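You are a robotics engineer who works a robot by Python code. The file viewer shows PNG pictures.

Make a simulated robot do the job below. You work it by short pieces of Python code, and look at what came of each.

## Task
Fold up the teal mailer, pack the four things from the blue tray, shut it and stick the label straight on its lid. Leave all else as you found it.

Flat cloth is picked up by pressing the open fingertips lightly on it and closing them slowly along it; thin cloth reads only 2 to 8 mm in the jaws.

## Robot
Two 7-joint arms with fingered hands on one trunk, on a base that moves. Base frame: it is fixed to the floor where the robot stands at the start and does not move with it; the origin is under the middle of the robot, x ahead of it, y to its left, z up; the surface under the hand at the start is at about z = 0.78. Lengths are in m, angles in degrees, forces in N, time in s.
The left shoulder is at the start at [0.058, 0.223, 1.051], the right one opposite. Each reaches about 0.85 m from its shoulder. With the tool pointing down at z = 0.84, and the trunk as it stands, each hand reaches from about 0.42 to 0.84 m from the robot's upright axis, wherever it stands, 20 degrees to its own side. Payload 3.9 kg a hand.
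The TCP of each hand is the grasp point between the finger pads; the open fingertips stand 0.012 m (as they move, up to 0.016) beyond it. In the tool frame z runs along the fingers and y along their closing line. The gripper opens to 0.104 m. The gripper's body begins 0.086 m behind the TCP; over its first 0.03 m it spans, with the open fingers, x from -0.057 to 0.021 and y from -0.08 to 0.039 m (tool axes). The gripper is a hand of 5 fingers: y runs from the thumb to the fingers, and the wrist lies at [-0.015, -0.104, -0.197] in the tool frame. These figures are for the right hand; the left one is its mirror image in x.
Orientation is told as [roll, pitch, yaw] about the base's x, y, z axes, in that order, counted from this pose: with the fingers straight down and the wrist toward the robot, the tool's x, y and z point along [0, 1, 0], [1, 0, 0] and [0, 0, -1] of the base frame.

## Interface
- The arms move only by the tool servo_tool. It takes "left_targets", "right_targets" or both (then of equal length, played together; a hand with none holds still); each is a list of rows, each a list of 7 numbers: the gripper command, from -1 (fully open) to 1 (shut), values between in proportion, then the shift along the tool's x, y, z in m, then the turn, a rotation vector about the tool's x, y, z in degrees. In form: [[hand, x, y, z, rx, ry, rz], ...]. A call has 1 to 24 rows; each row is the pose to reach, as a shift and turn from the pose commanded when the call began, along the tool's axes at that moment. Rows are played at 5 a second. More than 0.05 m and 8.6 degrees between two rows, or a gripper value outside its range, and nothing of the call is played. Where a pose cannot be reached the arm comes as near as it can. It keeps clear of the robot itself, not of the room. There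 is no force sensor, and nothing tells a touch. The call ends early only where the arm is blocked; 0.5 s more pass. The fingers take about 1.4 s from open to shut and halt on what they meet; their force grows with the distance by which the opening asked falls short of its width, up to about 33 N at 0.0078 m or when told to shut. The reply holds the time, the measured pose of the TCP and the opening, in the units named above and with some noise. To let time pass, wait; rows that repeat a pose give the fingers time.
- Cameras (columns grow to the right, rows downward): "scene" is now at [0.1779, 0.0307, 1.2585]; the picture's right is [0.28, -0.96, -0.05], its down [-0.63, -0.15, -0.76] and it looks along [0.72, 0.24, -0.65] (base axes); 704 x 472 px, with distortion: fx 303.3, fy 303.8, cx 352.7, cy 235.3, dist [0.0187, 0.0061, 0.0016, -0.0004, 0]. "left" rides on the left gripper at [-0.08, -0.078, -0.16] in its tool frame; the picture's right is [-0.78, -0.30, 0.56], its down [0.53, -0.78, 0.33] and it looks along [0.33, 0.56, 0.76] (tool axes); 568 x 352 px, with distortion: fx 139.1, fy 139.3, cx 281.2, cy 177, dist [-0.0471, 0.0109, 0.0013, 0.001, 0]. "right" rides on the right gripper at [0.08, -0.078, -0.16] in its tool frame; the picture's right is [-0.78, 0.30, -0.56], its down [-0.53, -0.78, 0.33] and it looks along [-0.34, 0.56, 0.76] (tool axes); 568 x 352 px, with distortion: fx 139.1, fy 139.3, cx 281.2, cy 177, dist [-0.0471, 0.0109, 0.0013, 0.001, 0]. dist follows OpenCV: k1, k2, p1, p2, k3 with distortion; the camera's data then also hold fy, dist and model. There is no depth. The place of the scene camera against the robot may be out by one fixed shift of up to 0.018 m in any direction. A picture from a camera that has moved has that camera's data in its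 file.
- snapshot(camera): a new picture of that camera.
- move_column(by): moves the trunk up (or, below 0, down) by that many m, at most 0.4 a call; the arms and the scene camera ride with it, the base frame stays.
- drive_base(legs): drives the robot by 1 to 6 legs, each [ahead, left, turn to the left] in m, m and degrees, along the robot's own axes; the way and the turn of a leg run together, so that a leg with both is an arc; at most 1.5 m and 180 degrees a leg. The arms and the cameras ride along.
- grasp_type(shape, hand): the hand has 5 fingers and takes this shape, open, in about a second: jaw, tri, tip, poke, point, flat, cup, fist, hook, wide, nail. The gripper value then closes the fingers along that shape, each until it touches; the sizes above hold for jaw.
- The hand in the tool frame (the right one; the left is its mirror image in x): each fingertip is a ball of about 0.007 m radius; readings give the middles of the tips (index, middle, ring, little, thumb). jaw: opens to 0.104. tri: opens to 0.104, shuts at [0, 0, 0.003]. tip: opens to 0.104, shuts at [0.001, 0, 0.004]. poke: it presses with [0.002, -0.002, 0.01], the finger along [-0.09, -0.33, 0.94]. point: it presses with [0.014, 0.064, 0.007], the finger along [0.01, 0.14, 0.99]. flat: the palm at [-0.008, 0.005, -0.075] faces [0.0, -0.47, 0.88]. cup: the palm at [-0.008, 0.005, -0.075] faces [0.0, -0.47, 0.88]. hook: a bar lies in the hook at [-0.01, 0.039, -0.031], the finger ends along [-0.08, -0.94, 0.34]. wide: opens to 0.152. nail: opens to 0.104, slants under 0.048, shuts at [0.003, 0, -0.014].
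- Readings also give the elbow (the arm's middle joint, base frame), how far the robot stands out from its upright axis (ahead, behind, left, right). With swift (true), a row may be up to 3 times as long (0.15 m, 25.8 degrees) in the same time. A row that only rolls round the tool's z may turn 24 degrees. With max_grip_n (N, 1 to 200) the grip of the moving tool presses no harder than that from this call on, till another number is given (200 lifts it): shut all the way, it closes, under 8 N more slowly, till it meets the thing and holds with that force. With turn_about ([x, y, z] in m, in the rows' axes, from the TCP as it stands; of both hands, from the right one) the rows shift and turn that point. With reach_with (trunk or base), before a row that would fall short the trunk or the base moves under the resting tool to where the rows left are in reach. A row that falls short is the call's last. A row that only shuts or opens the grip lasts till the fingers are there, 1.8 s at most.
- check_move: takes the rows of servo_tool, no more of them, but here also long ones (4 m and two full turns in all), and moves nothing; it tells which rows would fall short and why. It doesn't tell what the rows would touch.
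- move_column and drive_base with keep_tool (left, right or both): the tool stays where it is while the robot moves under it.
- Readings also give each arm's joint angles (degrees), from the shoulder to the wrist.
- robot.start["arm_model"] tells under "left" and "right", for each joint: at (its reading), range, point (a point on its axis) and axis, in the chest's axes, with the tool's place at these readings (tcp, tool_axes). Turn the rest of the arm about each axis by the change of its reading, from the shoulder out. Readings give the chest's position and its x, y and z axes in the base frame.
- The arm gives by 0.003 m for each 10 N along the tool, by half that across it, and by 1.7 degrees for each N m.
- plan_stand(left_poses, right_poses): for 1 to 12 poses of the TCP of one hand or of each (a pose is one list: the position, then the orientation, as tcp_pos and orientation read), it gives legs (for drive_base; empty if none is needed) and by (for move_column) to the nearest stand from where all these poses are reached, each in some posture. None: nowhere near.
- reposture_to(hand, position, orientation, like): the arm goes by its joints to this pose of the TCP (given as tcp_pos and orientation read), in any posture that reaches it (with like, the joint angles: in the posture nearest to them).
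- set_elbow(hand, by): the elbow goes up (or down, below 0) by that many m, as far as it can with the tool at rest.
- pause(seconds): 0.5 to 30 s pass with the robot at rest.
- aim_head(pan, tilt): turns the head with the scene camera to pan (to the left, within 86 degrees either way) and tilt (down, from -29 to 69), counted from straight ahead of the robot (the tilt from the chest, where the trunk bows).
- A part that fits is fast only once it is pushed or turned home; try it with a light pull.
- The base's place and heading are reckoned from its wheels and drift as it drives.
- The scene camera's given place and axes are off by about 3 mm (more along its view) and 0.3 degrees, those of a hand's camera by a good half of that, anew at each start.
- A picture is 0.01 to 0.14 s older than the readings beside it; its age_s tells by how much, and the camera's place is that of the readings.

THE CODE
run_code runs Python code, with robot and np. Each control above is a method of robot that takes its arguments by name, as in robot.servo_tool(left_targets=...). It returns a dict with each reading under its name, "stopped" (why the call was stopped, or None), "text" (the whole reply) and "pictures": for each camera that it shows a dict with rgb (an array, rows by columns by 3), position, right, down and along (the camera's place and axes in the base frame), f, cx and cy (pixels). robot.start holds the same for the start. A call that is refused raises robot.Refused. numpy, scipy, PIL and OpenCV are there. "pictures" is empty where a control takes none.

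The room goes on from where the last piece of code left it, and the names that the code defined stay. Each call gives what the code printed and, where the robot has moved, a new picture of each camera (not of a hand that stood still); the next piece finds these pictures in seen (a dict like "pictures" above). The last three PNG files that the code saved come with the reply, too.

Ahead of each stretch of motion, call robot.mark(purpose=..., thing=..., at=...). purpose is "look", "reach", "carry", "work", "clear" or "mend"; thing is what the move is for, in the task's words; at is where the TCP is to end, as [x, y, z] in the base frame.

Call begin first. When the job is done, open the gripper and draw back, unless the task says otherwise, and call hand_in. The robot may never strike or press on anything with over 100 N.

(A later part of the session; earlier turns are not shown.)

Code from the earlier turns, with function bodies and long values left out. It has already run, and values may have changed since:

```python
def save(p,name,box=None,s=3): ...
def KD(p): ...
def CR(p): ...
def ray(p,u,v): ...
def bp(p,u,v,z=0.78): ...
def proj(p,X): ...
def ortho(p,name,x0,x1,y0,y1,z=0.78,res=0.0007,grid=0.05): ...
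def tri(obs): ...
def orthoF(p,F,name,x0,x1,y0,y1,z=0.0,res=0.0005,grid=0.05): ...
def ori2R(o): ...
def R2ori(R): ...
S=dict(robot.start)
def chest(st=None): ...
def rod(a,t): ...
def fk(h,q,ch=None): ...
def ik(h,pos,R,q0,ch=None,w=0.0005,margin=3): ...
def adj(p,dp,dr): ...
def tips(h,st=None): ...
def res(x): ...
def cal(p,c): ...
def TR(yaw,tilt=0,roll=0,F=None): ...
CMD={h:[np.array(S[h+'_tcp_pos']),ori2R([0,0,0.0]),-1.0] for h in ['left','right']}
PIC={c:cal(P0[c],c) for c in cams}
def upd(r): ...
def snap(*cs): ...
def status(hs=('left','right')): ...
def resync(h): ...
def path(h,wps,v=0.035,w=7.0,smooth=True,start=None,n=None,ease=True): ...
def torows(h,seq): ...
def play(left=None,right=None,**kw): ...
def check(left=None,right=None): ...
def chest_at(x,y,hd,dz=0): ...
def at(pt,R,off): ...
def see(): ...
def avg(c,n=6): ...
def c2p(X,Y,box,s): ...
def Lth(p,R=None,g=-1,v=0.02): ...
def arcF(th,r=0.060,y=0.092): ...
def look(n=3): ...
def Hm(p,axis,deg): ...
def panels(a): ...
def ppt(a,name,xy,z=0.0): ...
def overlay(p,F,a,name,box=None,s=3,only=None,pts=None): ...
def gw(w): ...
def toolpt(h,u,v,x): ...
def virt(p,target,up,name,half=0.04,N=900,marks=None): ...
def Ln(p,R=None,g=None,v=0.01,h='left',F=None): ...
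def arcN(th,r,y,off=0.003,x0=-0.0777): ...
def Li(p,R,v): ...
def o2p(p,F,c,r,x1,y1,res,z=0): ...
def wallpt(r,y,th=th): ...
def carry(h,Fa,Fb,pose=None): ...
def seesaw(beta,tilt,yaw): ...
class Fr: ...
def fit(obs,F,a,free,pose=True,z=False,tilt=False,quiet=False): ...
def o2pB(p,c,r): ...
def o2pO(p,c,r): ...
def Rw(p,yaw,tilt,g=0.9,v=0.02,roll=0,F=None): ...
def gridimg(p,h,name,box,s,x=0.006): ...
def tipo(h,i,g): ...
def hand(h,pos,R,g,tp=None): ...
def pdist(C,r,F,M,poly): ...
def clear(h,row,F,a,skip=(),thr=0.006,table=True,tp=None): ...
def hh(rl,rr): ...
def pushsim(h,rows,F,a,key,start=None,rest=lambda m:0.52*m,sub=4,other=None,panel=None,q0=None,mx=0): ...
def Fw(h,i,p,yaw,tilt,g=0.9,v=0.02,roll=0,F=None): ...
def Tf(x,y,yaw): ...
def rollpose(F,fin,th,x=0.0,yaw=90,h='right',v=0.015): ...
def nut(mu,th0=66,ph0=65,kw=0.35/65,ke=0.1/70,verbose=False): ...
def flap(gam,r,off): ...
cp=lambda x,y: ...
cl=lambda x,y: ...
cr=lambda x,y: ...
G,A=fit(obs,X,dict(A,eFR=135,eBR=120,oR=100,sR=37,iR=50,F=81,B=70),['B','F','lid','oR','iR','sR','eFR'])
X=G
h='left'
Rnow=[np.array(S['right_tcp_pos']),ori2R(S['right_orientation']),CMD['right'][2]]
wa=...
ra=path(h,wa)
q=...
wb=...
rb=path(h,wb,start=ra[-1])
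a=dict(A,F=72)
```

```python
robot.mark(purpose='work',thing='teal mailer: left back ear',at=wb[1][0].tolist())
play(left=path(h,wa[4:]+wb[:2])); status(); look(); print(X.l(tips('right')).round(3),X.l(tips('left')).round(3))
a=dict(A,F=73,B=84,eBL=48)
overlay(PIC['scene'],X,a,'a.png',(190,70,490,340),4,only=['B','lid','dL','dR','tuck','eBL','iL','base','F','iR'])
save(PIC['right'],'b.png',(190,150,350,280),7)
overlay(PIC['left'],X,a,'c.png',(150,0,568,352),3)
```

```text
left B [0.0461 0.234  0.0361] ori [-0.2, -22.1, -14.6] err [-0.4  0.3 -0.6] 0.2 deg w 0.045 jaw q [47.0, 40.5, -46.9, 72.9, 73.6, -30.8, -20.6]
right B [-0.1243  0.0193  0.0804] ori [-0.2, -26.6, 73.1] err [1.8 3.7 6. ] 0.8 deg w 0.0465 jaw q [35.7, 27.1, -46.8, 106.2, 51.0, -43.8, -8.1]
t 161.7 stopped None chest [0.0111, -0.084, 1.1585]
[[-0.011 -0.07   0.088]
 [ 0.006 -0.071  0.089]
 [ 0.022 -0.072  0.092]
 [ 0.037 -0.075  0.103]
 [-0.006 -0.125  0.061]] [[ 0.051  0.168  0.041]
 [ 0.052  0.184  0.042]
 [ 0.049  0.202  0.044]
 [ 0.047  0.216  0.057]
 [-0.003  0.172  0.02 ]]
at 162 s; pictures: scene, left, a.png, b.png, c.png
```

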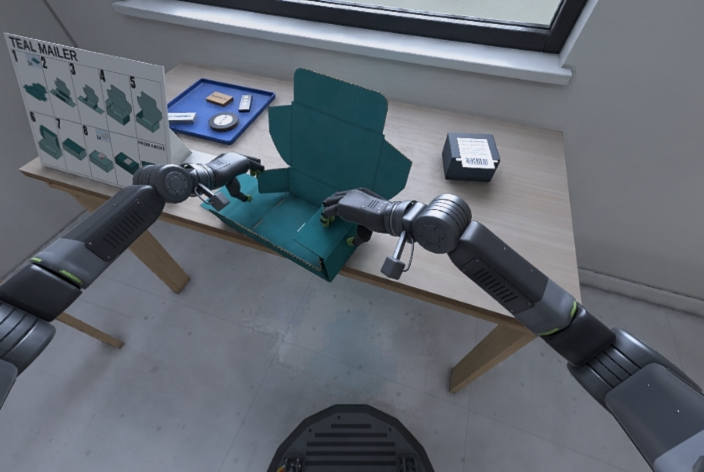

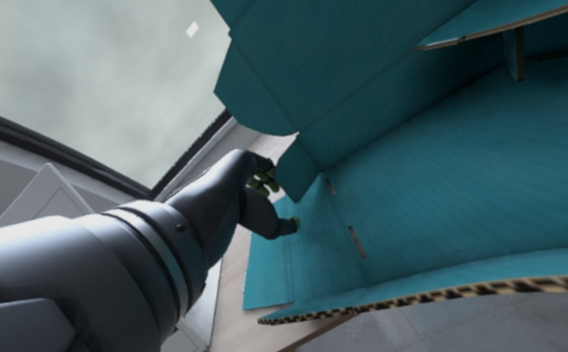

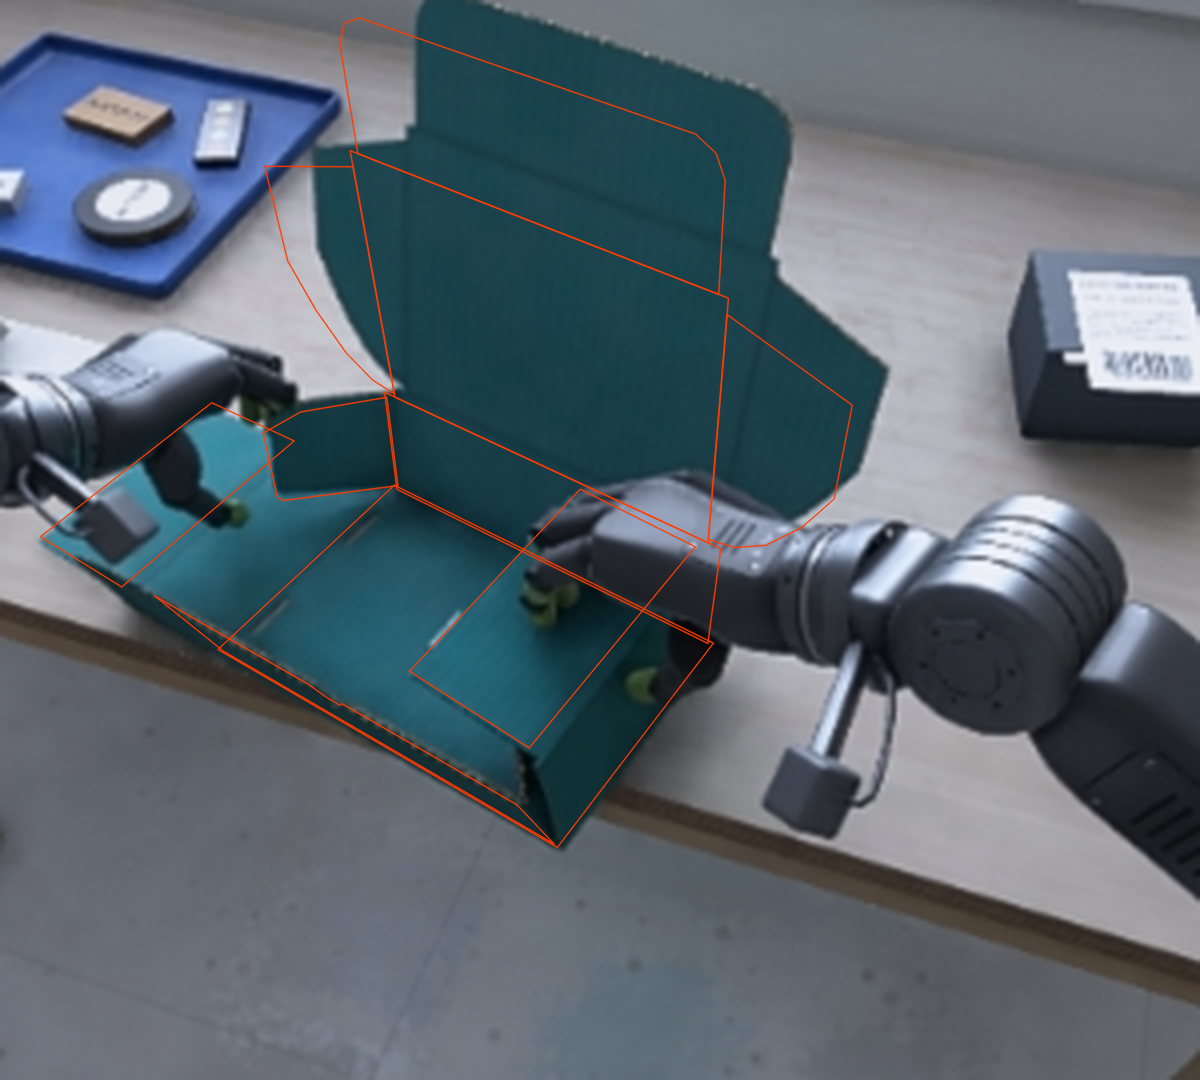

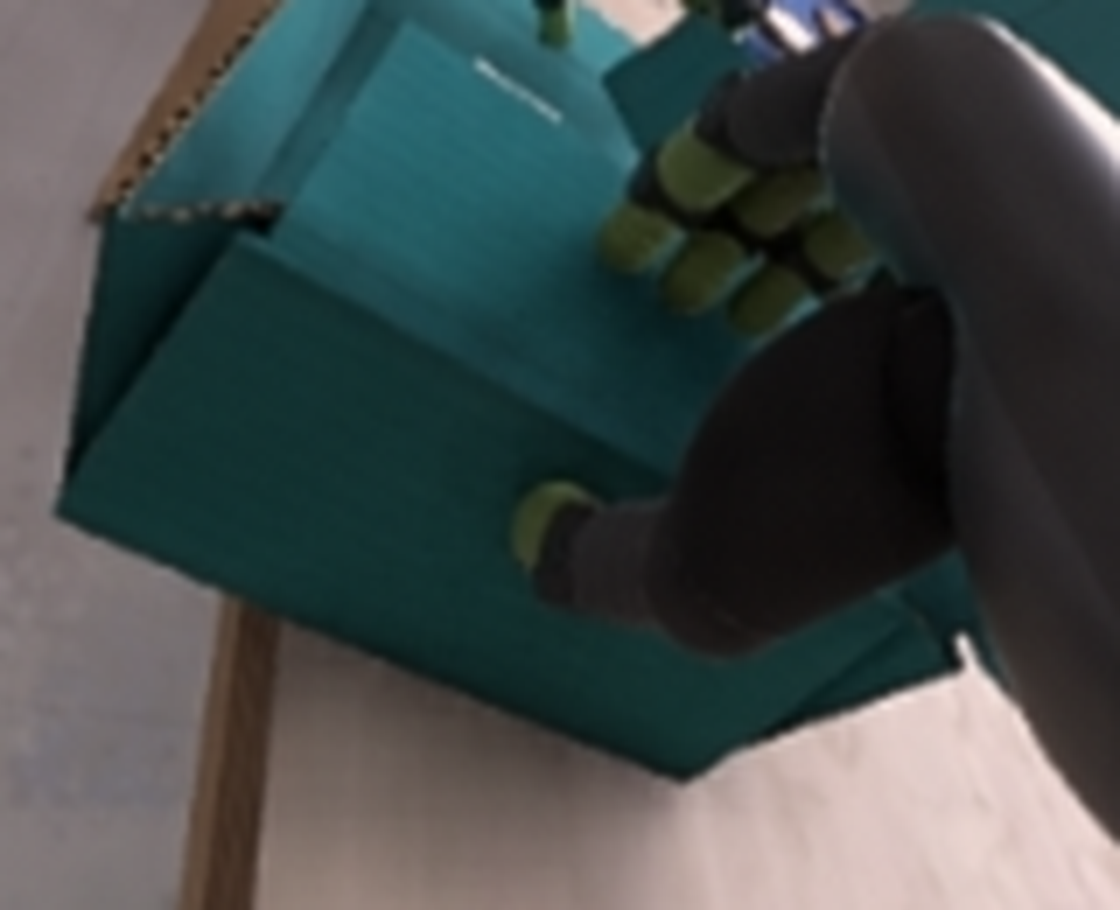

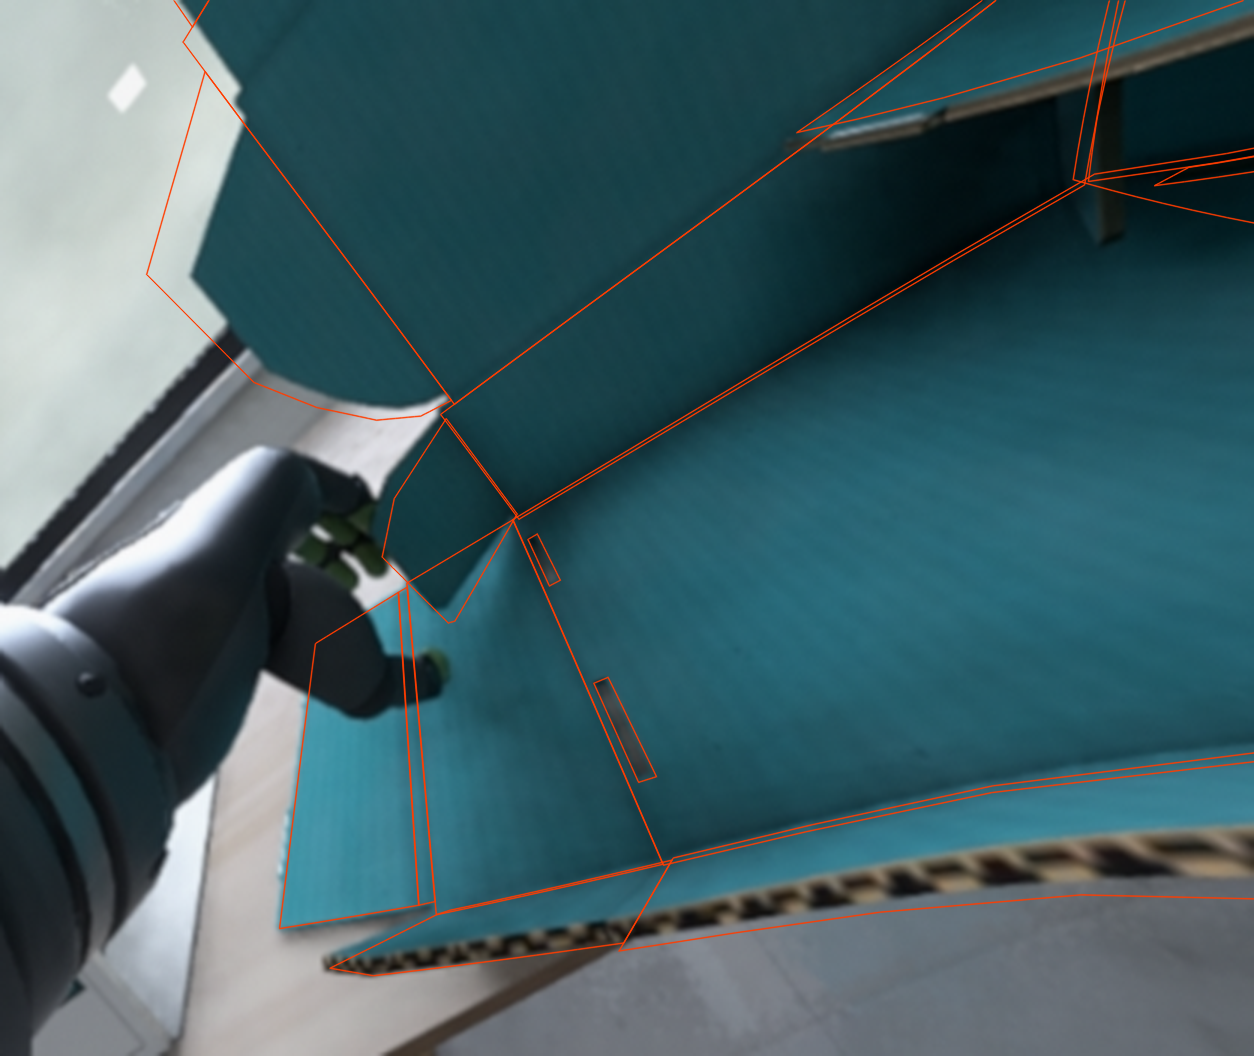

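```python
wb[-1]=Fw(h,0,(0.051,0.084,0.046),0,22,0.15,v=0.012)
robot.mark(purpose='work',thing='teal mailer: left back ear',at=wb[-1][0].tolist())
play(left=path(h,wb[2:])); status(); look(); print(X.l(tips('right')).round(3),X.l(tips('left')).round(3))
a=dict(A,F=74,B=72,eBL=139)
overlay(PIC['scene'],X,a,'a.png',(190,70,490,340),4,only=['B','lid','dL','dR','tuck','eBL','iL','base','F','iR'])
save(PIC['left'],'b.png',(400,0,568,140),7)
overlay(PIC['left'],X,a,'c.png',(150,0,568,352),3)
```

```text
left B [0.0003 0.1632 0.0404] ori [-0.2, -21.9, -16.7] err [-0.6 -1.  -0.3] 0.2 deg w 0.0451 jaw q [42.1, 40.1, -47.3, 88.0, 53.0, -33.4, 0.7]
right B [-0.125   0.0191  0.0809] ori [-0.2, -26.6, 73.1] err [1.1 3.3 6.5] 0.8 deg w 0.0454 jaw q [35.7, 27.2, -46.8, 106.2, 51.0, -43.8, -8.1]
t 164.6 stopped None chest [0.0117, -0.0859, 1.161]
[[-0.012 -0.071  0.088]
 [ 0.005 -0.071  0.089]
 [ 0.021 -0.073  0.092]
 [ 0.037 -0.075  0.104]
 [-0.007 -0.126  0.062]] [[ 0.051  0.082  0.046]
 [ 0.051  0.099  0.046]
 [ 0.049  0.117  0.048]
 [ 0.048  0.131  0.061]
 [-0.004  0.089  0.024]]
at 165 s; pictures: scene, left, a.png, b.png, c.png
```

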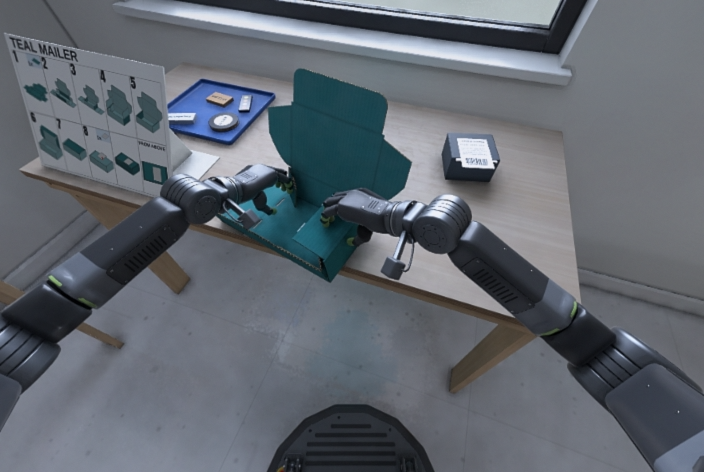

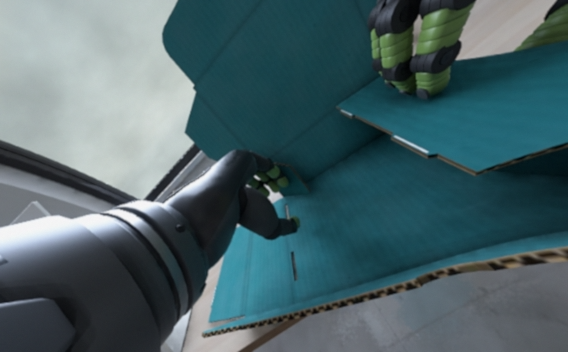

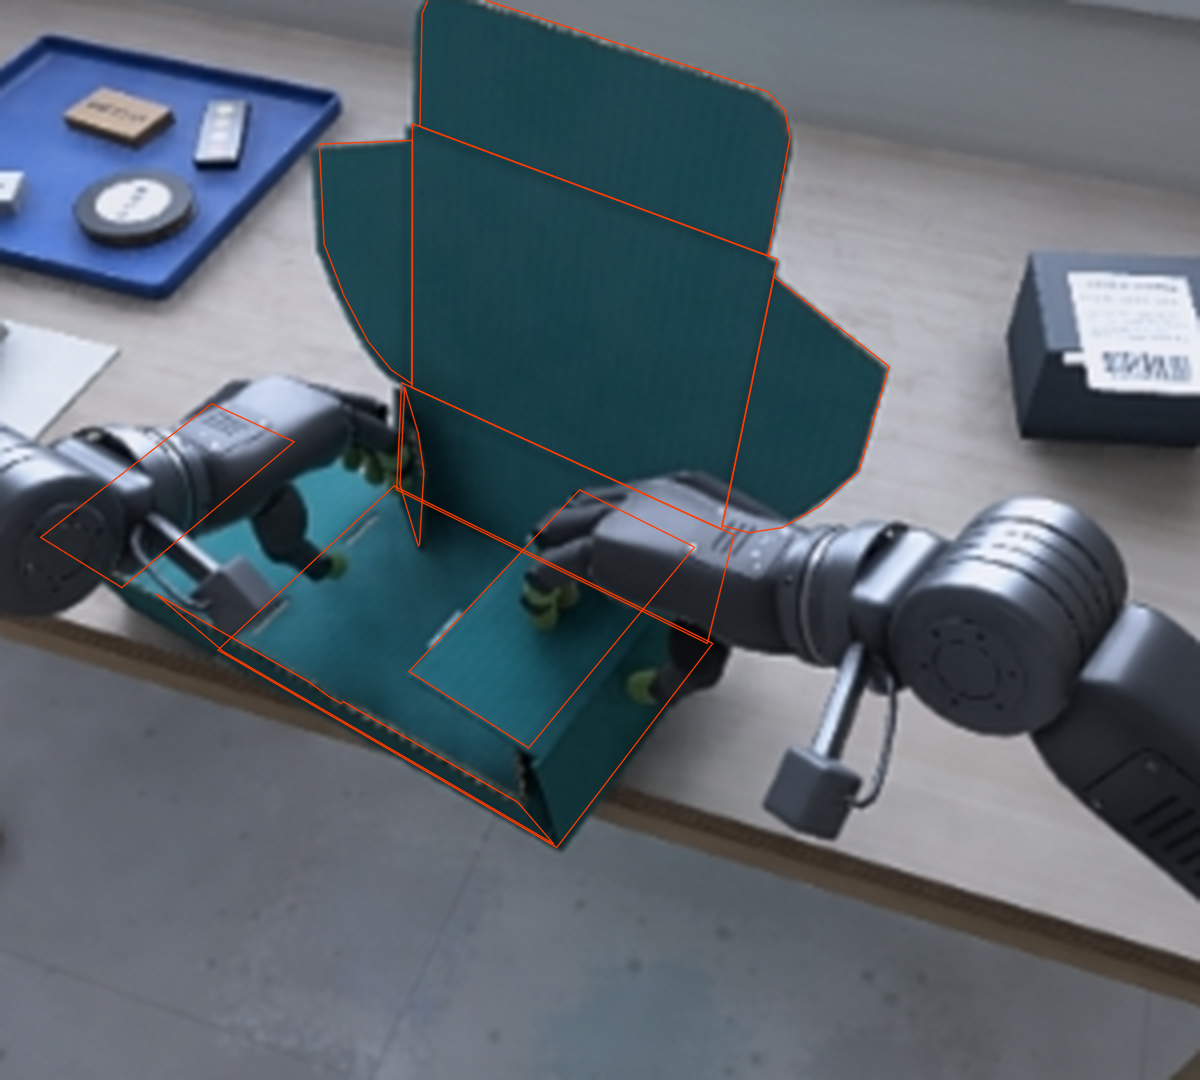

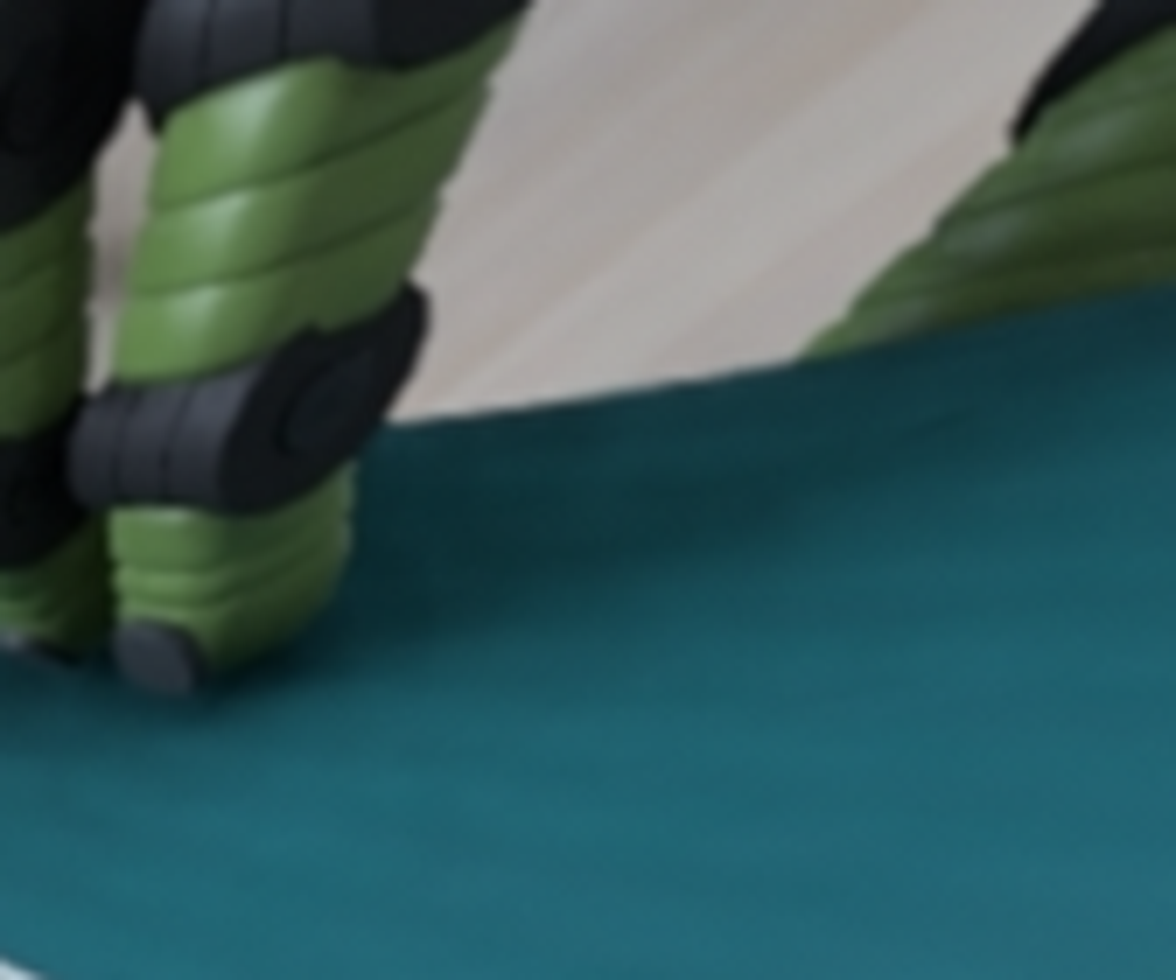

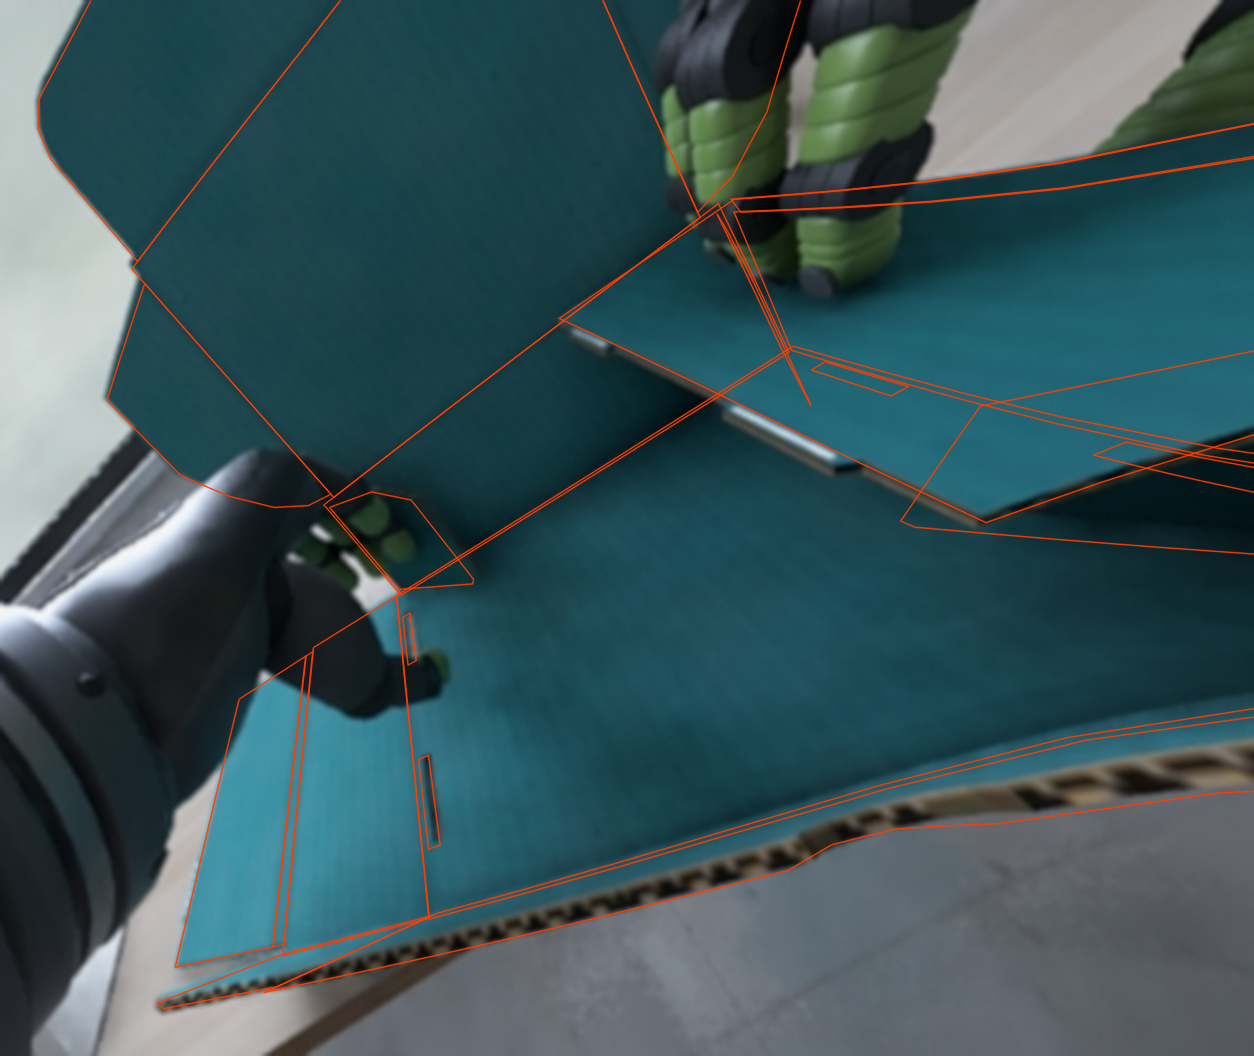

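```python
h='left'
wc=[Fw(h,0,(0.036,0.115,0.056),0,22,0.1,v=0.016),Fw(h,0,(0.030,0.142,0.085),4,20,-0.2,v=0.022),(X.w((-0.028,0.113,0.10)),TR(12,13,0,X),-1,0.025)]
rc=path(h,wc)
for r in rc: print(X.l(r[0]).round(3),clear(h,r,X,dict(A,F=74,B=72,eBL=72),thr=0.008),hh(r,Rnow))
robot.mark(purpose='reach',thing='teal mailer: hold front and back walls upright',at=wc[-1][0].tolist())
play(left=rc)
r=upd(robot.grasp_type(shape='wide',hand='left')); CMD['left'][2]=-1
status(); look(); print(S['left_fingertips']); print(X.l(tips('left')).round(3))
a=dict(A,F=74,B=72,eBL=72)
overlay(PIC['scene'],X,a,'a.png',(190,70,490,340),4,only=['B','lid','dL','dR','tuck','eBL','iL','base','F','iR'])
overlay(PIC['right'],X,a,'b.png',(190,70,350,230),7,only=['eBL','F','eFL'])
overlay(PIC['left'],X,a,'c.png',(180,110,420,330),5)
```

```text
[0.019 0.097 0.04 ] ['eBL:lit0.89 -6'] cam-idx0.56 113
[0.013 0.109 0.044] ['eBL:ring0.78 -8'] cam-idx0.56 127
[0.006 0.122 0.049] ['eBL:mid1.00 -5'] cam-idx0.56 141
[-0.001  0.134  0.062] ['eBL:mid0.94 -2'] cam-idx0.56 152
[-0.008  0.144  0.076] ['eBL:idx1.00 4'] cam-idx0.56 163
[-0.016  0.132  0.086] [] cam-idx0.39 155
[-0.024  0.119  0.096] [] cam-idx0.11 147
[-0.028  0.113  0.1  ] [] cam-idx0.00 144
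left B [-0.0306  0.211   0.1015] ori [0.0, -12.9, -4.9] err [-1.3 -0.  -0.8] 0.3 deg w 0.1517 wide q [45.6, 46.9, -43.9, 101.4, 44.6, -55.1, 21.7]
right B [-0.1247  0.0196  0.0809] ori [-0.2, -26.6, 73.1] err [1.3 3.9 6.5] 0.8 deg w 0.0466 jaw q [35.6, 27.2, -46.8, 106.2, 50.9, -43.8, -8.1]
t 167.5 stopped None chest [0.0118, -0.0857, 1.161]
[[-0.0049, 0.0808, -0.0142], [0.0107, 0.0826, -0.0134], [0.0274, 0.0805, -0.0136], [0.0449, 0.0762, -0.0348], [-0.0014, -0.0835, -0.0142]]
[[ 0.046  0.123  0.131]
 [ 0.044  0.139  0.131]
 [ 0.039  0.155  0.13 ]
 [ 0.027  0.17   0.15 ]
 [-0.112  0.094  0.094]]
at 168 s; pictures: scene, left, a.png, b.png, c.png
```

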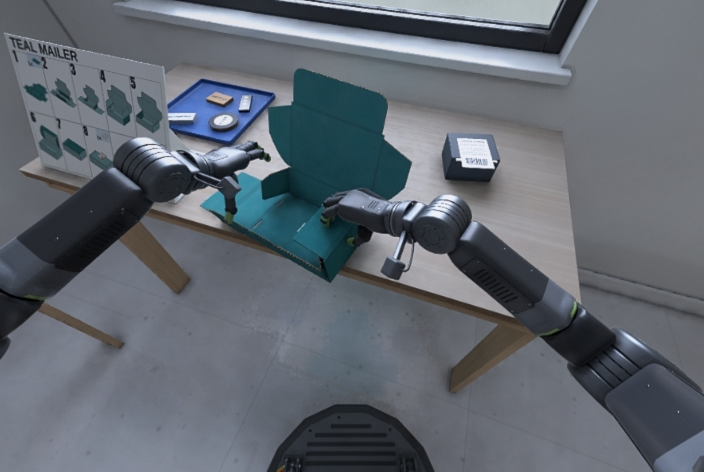

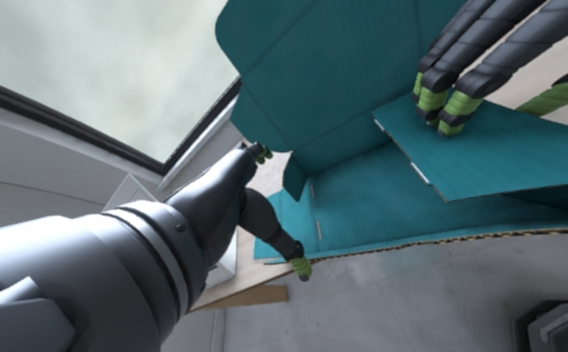

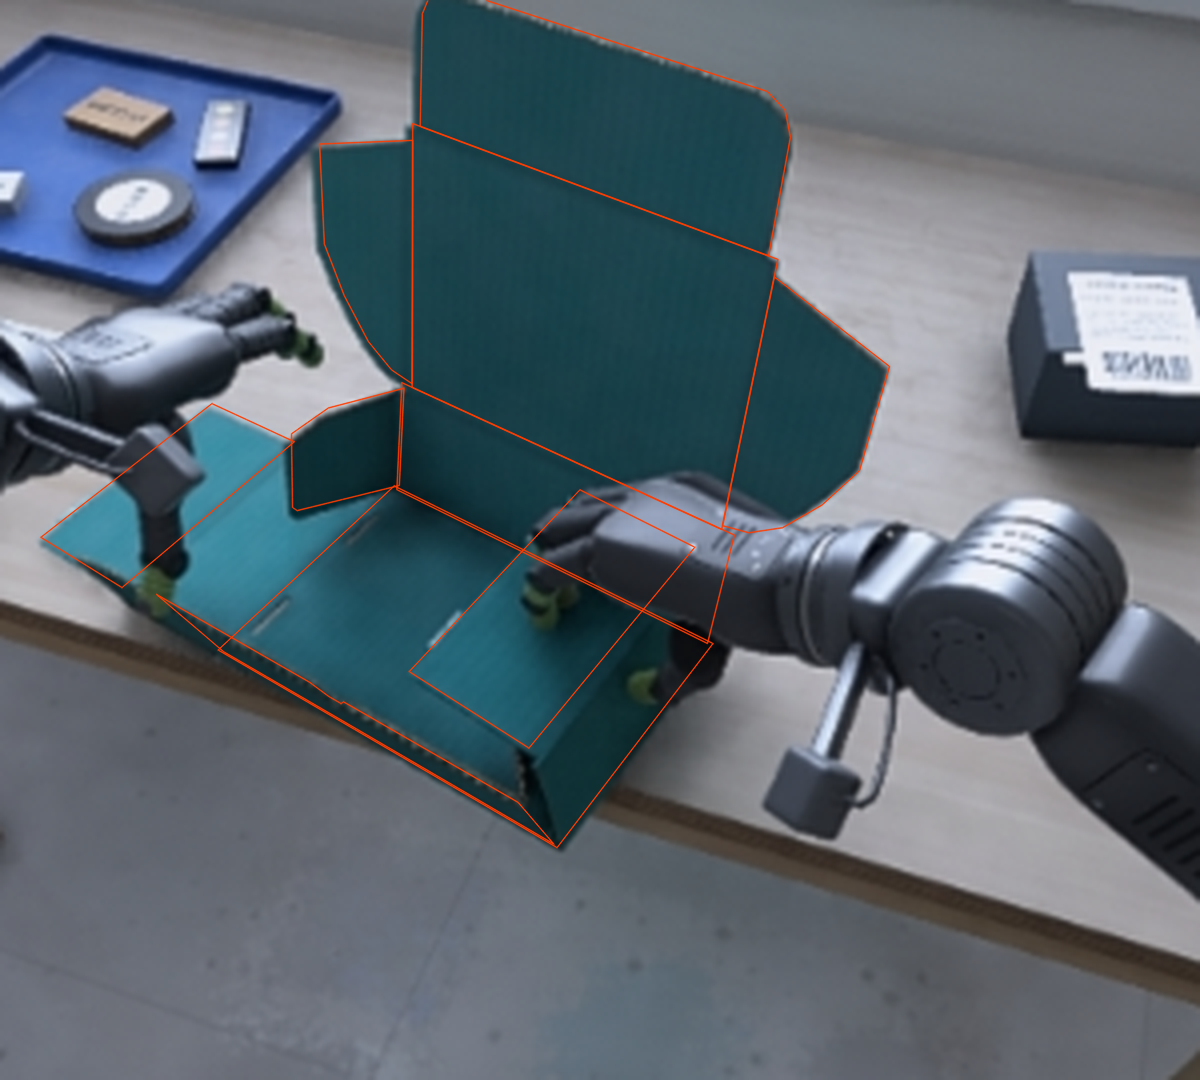

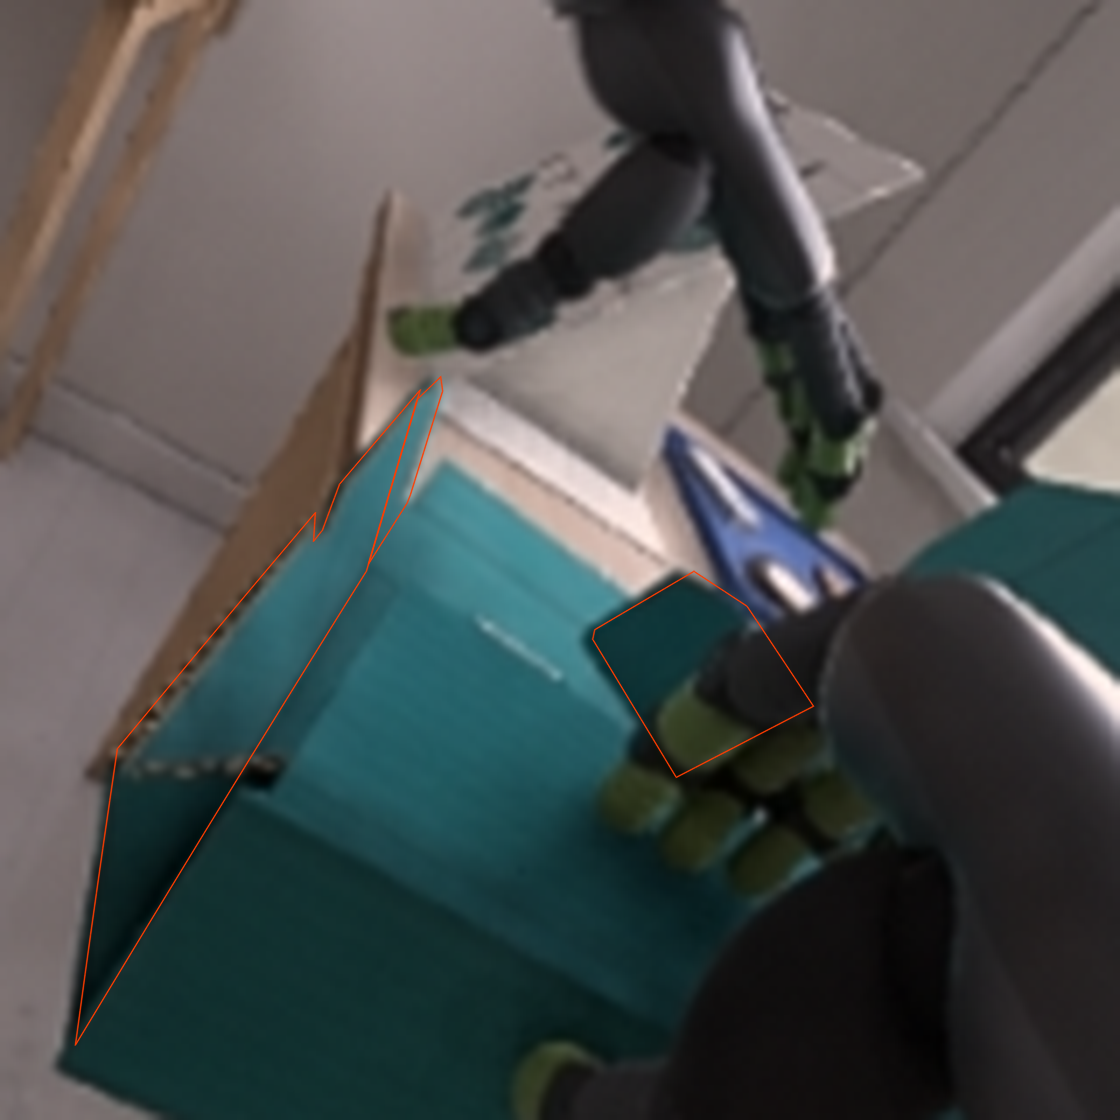

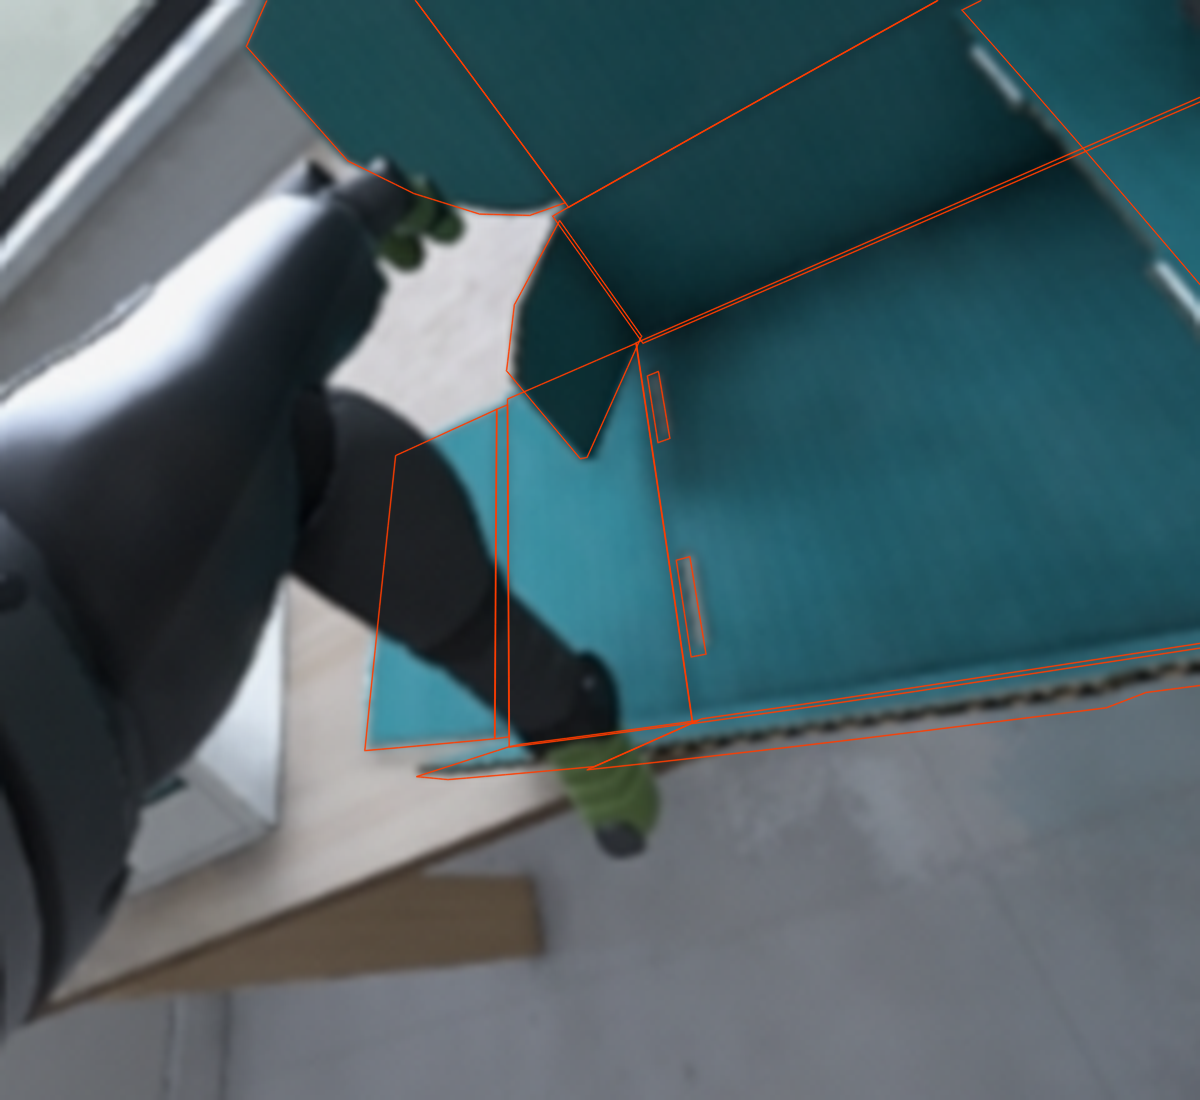

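```python
gridimg(PIC['right'],'left','a.png',(230,70,330,160),11,x=0.0)
p=PIC['scene']; o=(190,70); cp=lambda x,y:c2p(x,y,o,4)
pl=PIC['left']; cl=lambda x,y:c2p(x,y,(180,110),5)
pr=PIC['right']; cr=lambda x,y:c2p(x,y,(190,70),7)
obs=[(p,cp(213,406),'iL',(0.0735,0.2755)),(p,cp(42,540),'iL',(-0.0735,0.2755)),(p,cp(557,850),'base',(-0.079,-0.121,-0.003)),(pl,cl(368,749),'iL',(-0.0735,0.2755)),(pl,cl(397,457),'iL',(0.0735,0.2755)),(pl,cl(662,407),'base',(0.042,0.114)),(pl,cl(695,606),'base',(-0.042,0.114)),
(p,cp(888,370),'dR',(0.279,-0.175)),(p,cp(313,149),'dL',(0.279,0.175)),(pl,cl(586,458),'eBL',(0.0835,0.190)),(pl,cl(513,371),'eBL',(0.1355,0.1916)),(p,cp(288,437),'eBL',(0.1355,0.1916)),(p,cp(296,516),'eBL',(0.0835,0.190)),(pr,cr(683,571),'eBL',(0.1355,0.1916)),(pl,cl(420,767),'eFL',(-0.1355,0.1916,-0.002)),(pr,cr(90,772),'F',(-0.1545,-0.118,-0.003))]
G,A=fit(obs,X,dict(A,eBL=73,F=75,B=73),['B','F','lid','eBL'])
X=G
for xy in [(0.151,0.117),(0.149,0.145),(0.1475,0.168),(0.1355,0.1916)]: print([ppt(dict(A,B=b),'eBL',xy,-0.0015).round(4) for b in (A['B'],82,90)])
pr=PIC['right']; P0=np.array(S['left_tcp_pos']); R=ori2R(S['left_orientation'])
def onplane(p,u,v,P0,n):
    d=ray(p,u,v); o=np.array(p['position']); return o+d*((P0-o)@n)/(d@n)
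for nm,(x,y) in dict(tip=(410,330),ip=(478,325),mcp=(562,262),base=(650,195)).items(): print(nm,((onplane(pr,*cr(x,y),P0,R[:,0])-P0)@R).round(4))
```

```text
pose [0.5108 0.1594 0.7823] T [0.0548 0.063  0.    ] yaw -16.68 pitch 0.0 roll 0.0 {'B': 73.5, 'F': 75.8, 'lid': 4.5, 'eBL': 70.9} res [0.3, -0.3, 0.3, -0.3, 1.4, 0.8, 0.1, 0.3, 0.3, -0.5, 0.3, -0.6, 0.4, -0.4, 0.1, 0.8, 0.3, -0.3, 0.6, 0.5, -0.4, 0.9, 0.8, 0.2, 0.1, -0.8, 0.8, 0.2, 0.4, 2.0, 1.8, -1.9]
[array([0.0997, 0.1173, 0.0676]), array([0.0893, 0.1173, 0.0699]), array([0.0793, 0.1173, 0.0706])]
[array([0.0738, 0.1265, 0.0732]), array([0.0628, 0.1265, 0.0716]), array([0.0528, 0.1265, 0.0686])]
[array([0.0525, 0.134 , 0.078 ]), array([0.0411, 0.134 , 0.0731]), array([0.0311, 0.134 , 0.0671])]
[array([0.0278, 0.1417, 0.0728]), array([0.0173, 0.1417, 0.0643]), array([0.0088, 0.1417, 0.0551])]
tip [-0.     -0.0828 -0.012 ]
ip [-0.     -0.0633 -0.0223]
mcp [ 0.     -0.0461 -0.0514]
base [ 0.     -0.0292 -0.0806]
at 168 s; pictures: a.png
```

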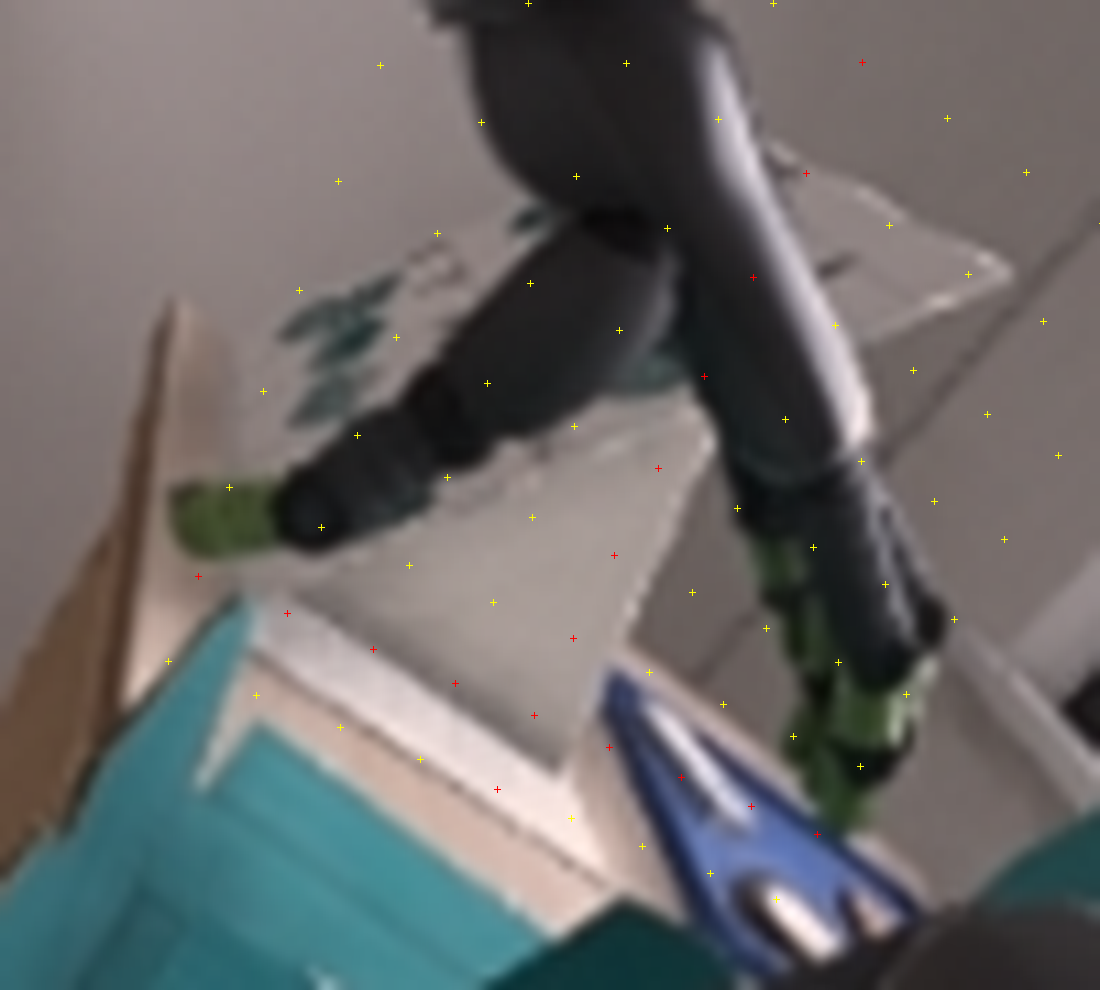

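```python
def wideoff(g):
    f=np.clip((g+1)/0.632,0,1.3)
    gro=np.array([0.003,0.0817,-0.0138])*(1-f)+np.array([0.0023,0.0598,0.003])*f
    ip=np.array([0,-0.063,-0.022])*(1-f)+np.array([0,-0.055,-0.022])*f
    return gro,ip
def span(gp,ipxz,yaw,g=None,v=0.008,F=None):
    """groove centre at gp, thumb knuckle at (x,z); solves tilt (and opening)"""
    F=F or X; need=np.array([(gp[0]-ipxz[0])/np.cos(np.radians(yaw)),gp[2]-ipxz[1]])
    if g is None:
        gs=np.linspace(-1,-0.2,161); g=float(gs[np.argmin([abs(np.linalg.norm((wideoff(x)[0]-wideoff(x)[1])[1:])-np.linalg.norm(need)) for x in gs])])
    gro,ip=wideoff(g); d=gro-ip; tilt=np.degrees(np.arctan2(need[1],need[0])+np.arctan2(d[2],d[1])); R=TR(yaw,tilt,0,F); P=at(F.w(gp),R,gro)
    print('g %.2f tilt %.1f ip'%(g,tilt),F.l(P+R@ip).round(4)); return (P,R,g,v)
def earpt(th,r=0.060,ph=None,up=0.0055):
    s=np.interp(r,[0,0.051,0.0746],[0.0718,0.0683,0.0563]); return ppt(dict(A,B=th,eBL=ph or A['eBL']),'eBL',(0.0792+s,0.117+r),-0.0015)+[0,0,up]
for th in (73.5,80,86,90,92): print(th,earpt(th).round(4),ppt(dict(A,F=th),'F',(-0.1545,0.1),-0.003).round(4))
e0=earpt(A['B'])
ws=[span(e0+[-0.016,-0.001,0.024],(-0.115,0.083),14,-1,v=0.015),span(e0+[-0.011,0,0.014],(-0.110,0.079),14,-1,v=0.008),span(e0+[0,0,0.009],(-0.098,0.079),14,-1,v=0.005),span(e0+[0,0,-0.001],(-0.098,0.079),14,-1,v=0.004)]
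rs=path('left',ws); print(len(rs),hh(rs[-1],Rnow))
robot.mark(purpose='work',thing='teal mailer: hold front and back walls upright',at=ws[-1][0].tolist())
play(left=rs); status(); look(); print(X.l(tips('left')).round(3),X.l(tips('right')).round(3))
a=dict(A,F=82)
overlay(PIC['scene'],X,a,'a.png',(210,140,340,260),9,only=['B','eBL','base','F'])
overlay(PIC['right'],X,a,'b.png',(190,70,350,230),7,only=['eBL','F','eFL'])
overlay(PIC['left'],X,a,'c.png',(220,120,340,290),7,only=['eBL','F','B'])
```

```text
73.5 [0.043  0.1369 0.0815] [-0.1023  0.1     0.0705]
80 [0.0345 0.1369 0.0769] [-0.094   0.1     0.0726]
86 [0.0272 0.1369 0.0718] [-0.0862  0.1     0.0738]
90 [0.0226 0.1369 0.068 ] [-0.081   0.1     0.0741]
92 [0.0204 0.1369 0.066 ] [-0.0784  0.1     0.0741]
g -1.00 tilt 12.0 ip [-0.1112  0.0984  0.0835]
g -1.00 tilt 9.7 ip [-0.1069  0.0992  0.0793]
g -1.00 tilt 7.8 ip [-0.0964  0.0991  0.0791]
g -1.00 tilt 3.8 ip [-0.0968  0.099   0.079 ]
8 cam-idx0.28 124
left B [-0.0344  0.214   0.0632] ori [-0.1, -3.8, -2.9] err [ 0.6  0.7 -0.4] 0.3 deg w 0.1521 wide q [47.4, 43.3, -46.6, 95.7, 45.5, -61.6, 21.1]
right B [-0.1248  0.0195  0.0813] ori [-0.3, -26.6, 73.1] err [1.2 3.7 6.9] 0.8 deg w 0.046 jaw q [35.6, 27.2, -46.8, 106.2, 50.9, -43.8, -8.1]
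t 169.5 stopped None chest [0.0117, -0.0859, 1.161]
[[ 0.046  0.129  0.081]
 [ 0.042  0.146  0.079]
 [ 0.04   0.163  0.083]
 [ 0.027  0.177  0.101]
 [-0.115  0.095  0.073]] [[-0.012 -0.068  0.089]
 [ 0.005 -0.069  0.09 ]
 [ 0.021 -0.07   0.093]
 [ 0.037 -0.073  0.104]
 [-0.006 -0.123  0.062]]
at 170 s; pictures: scene, left, a.png, b.png, c.png
```

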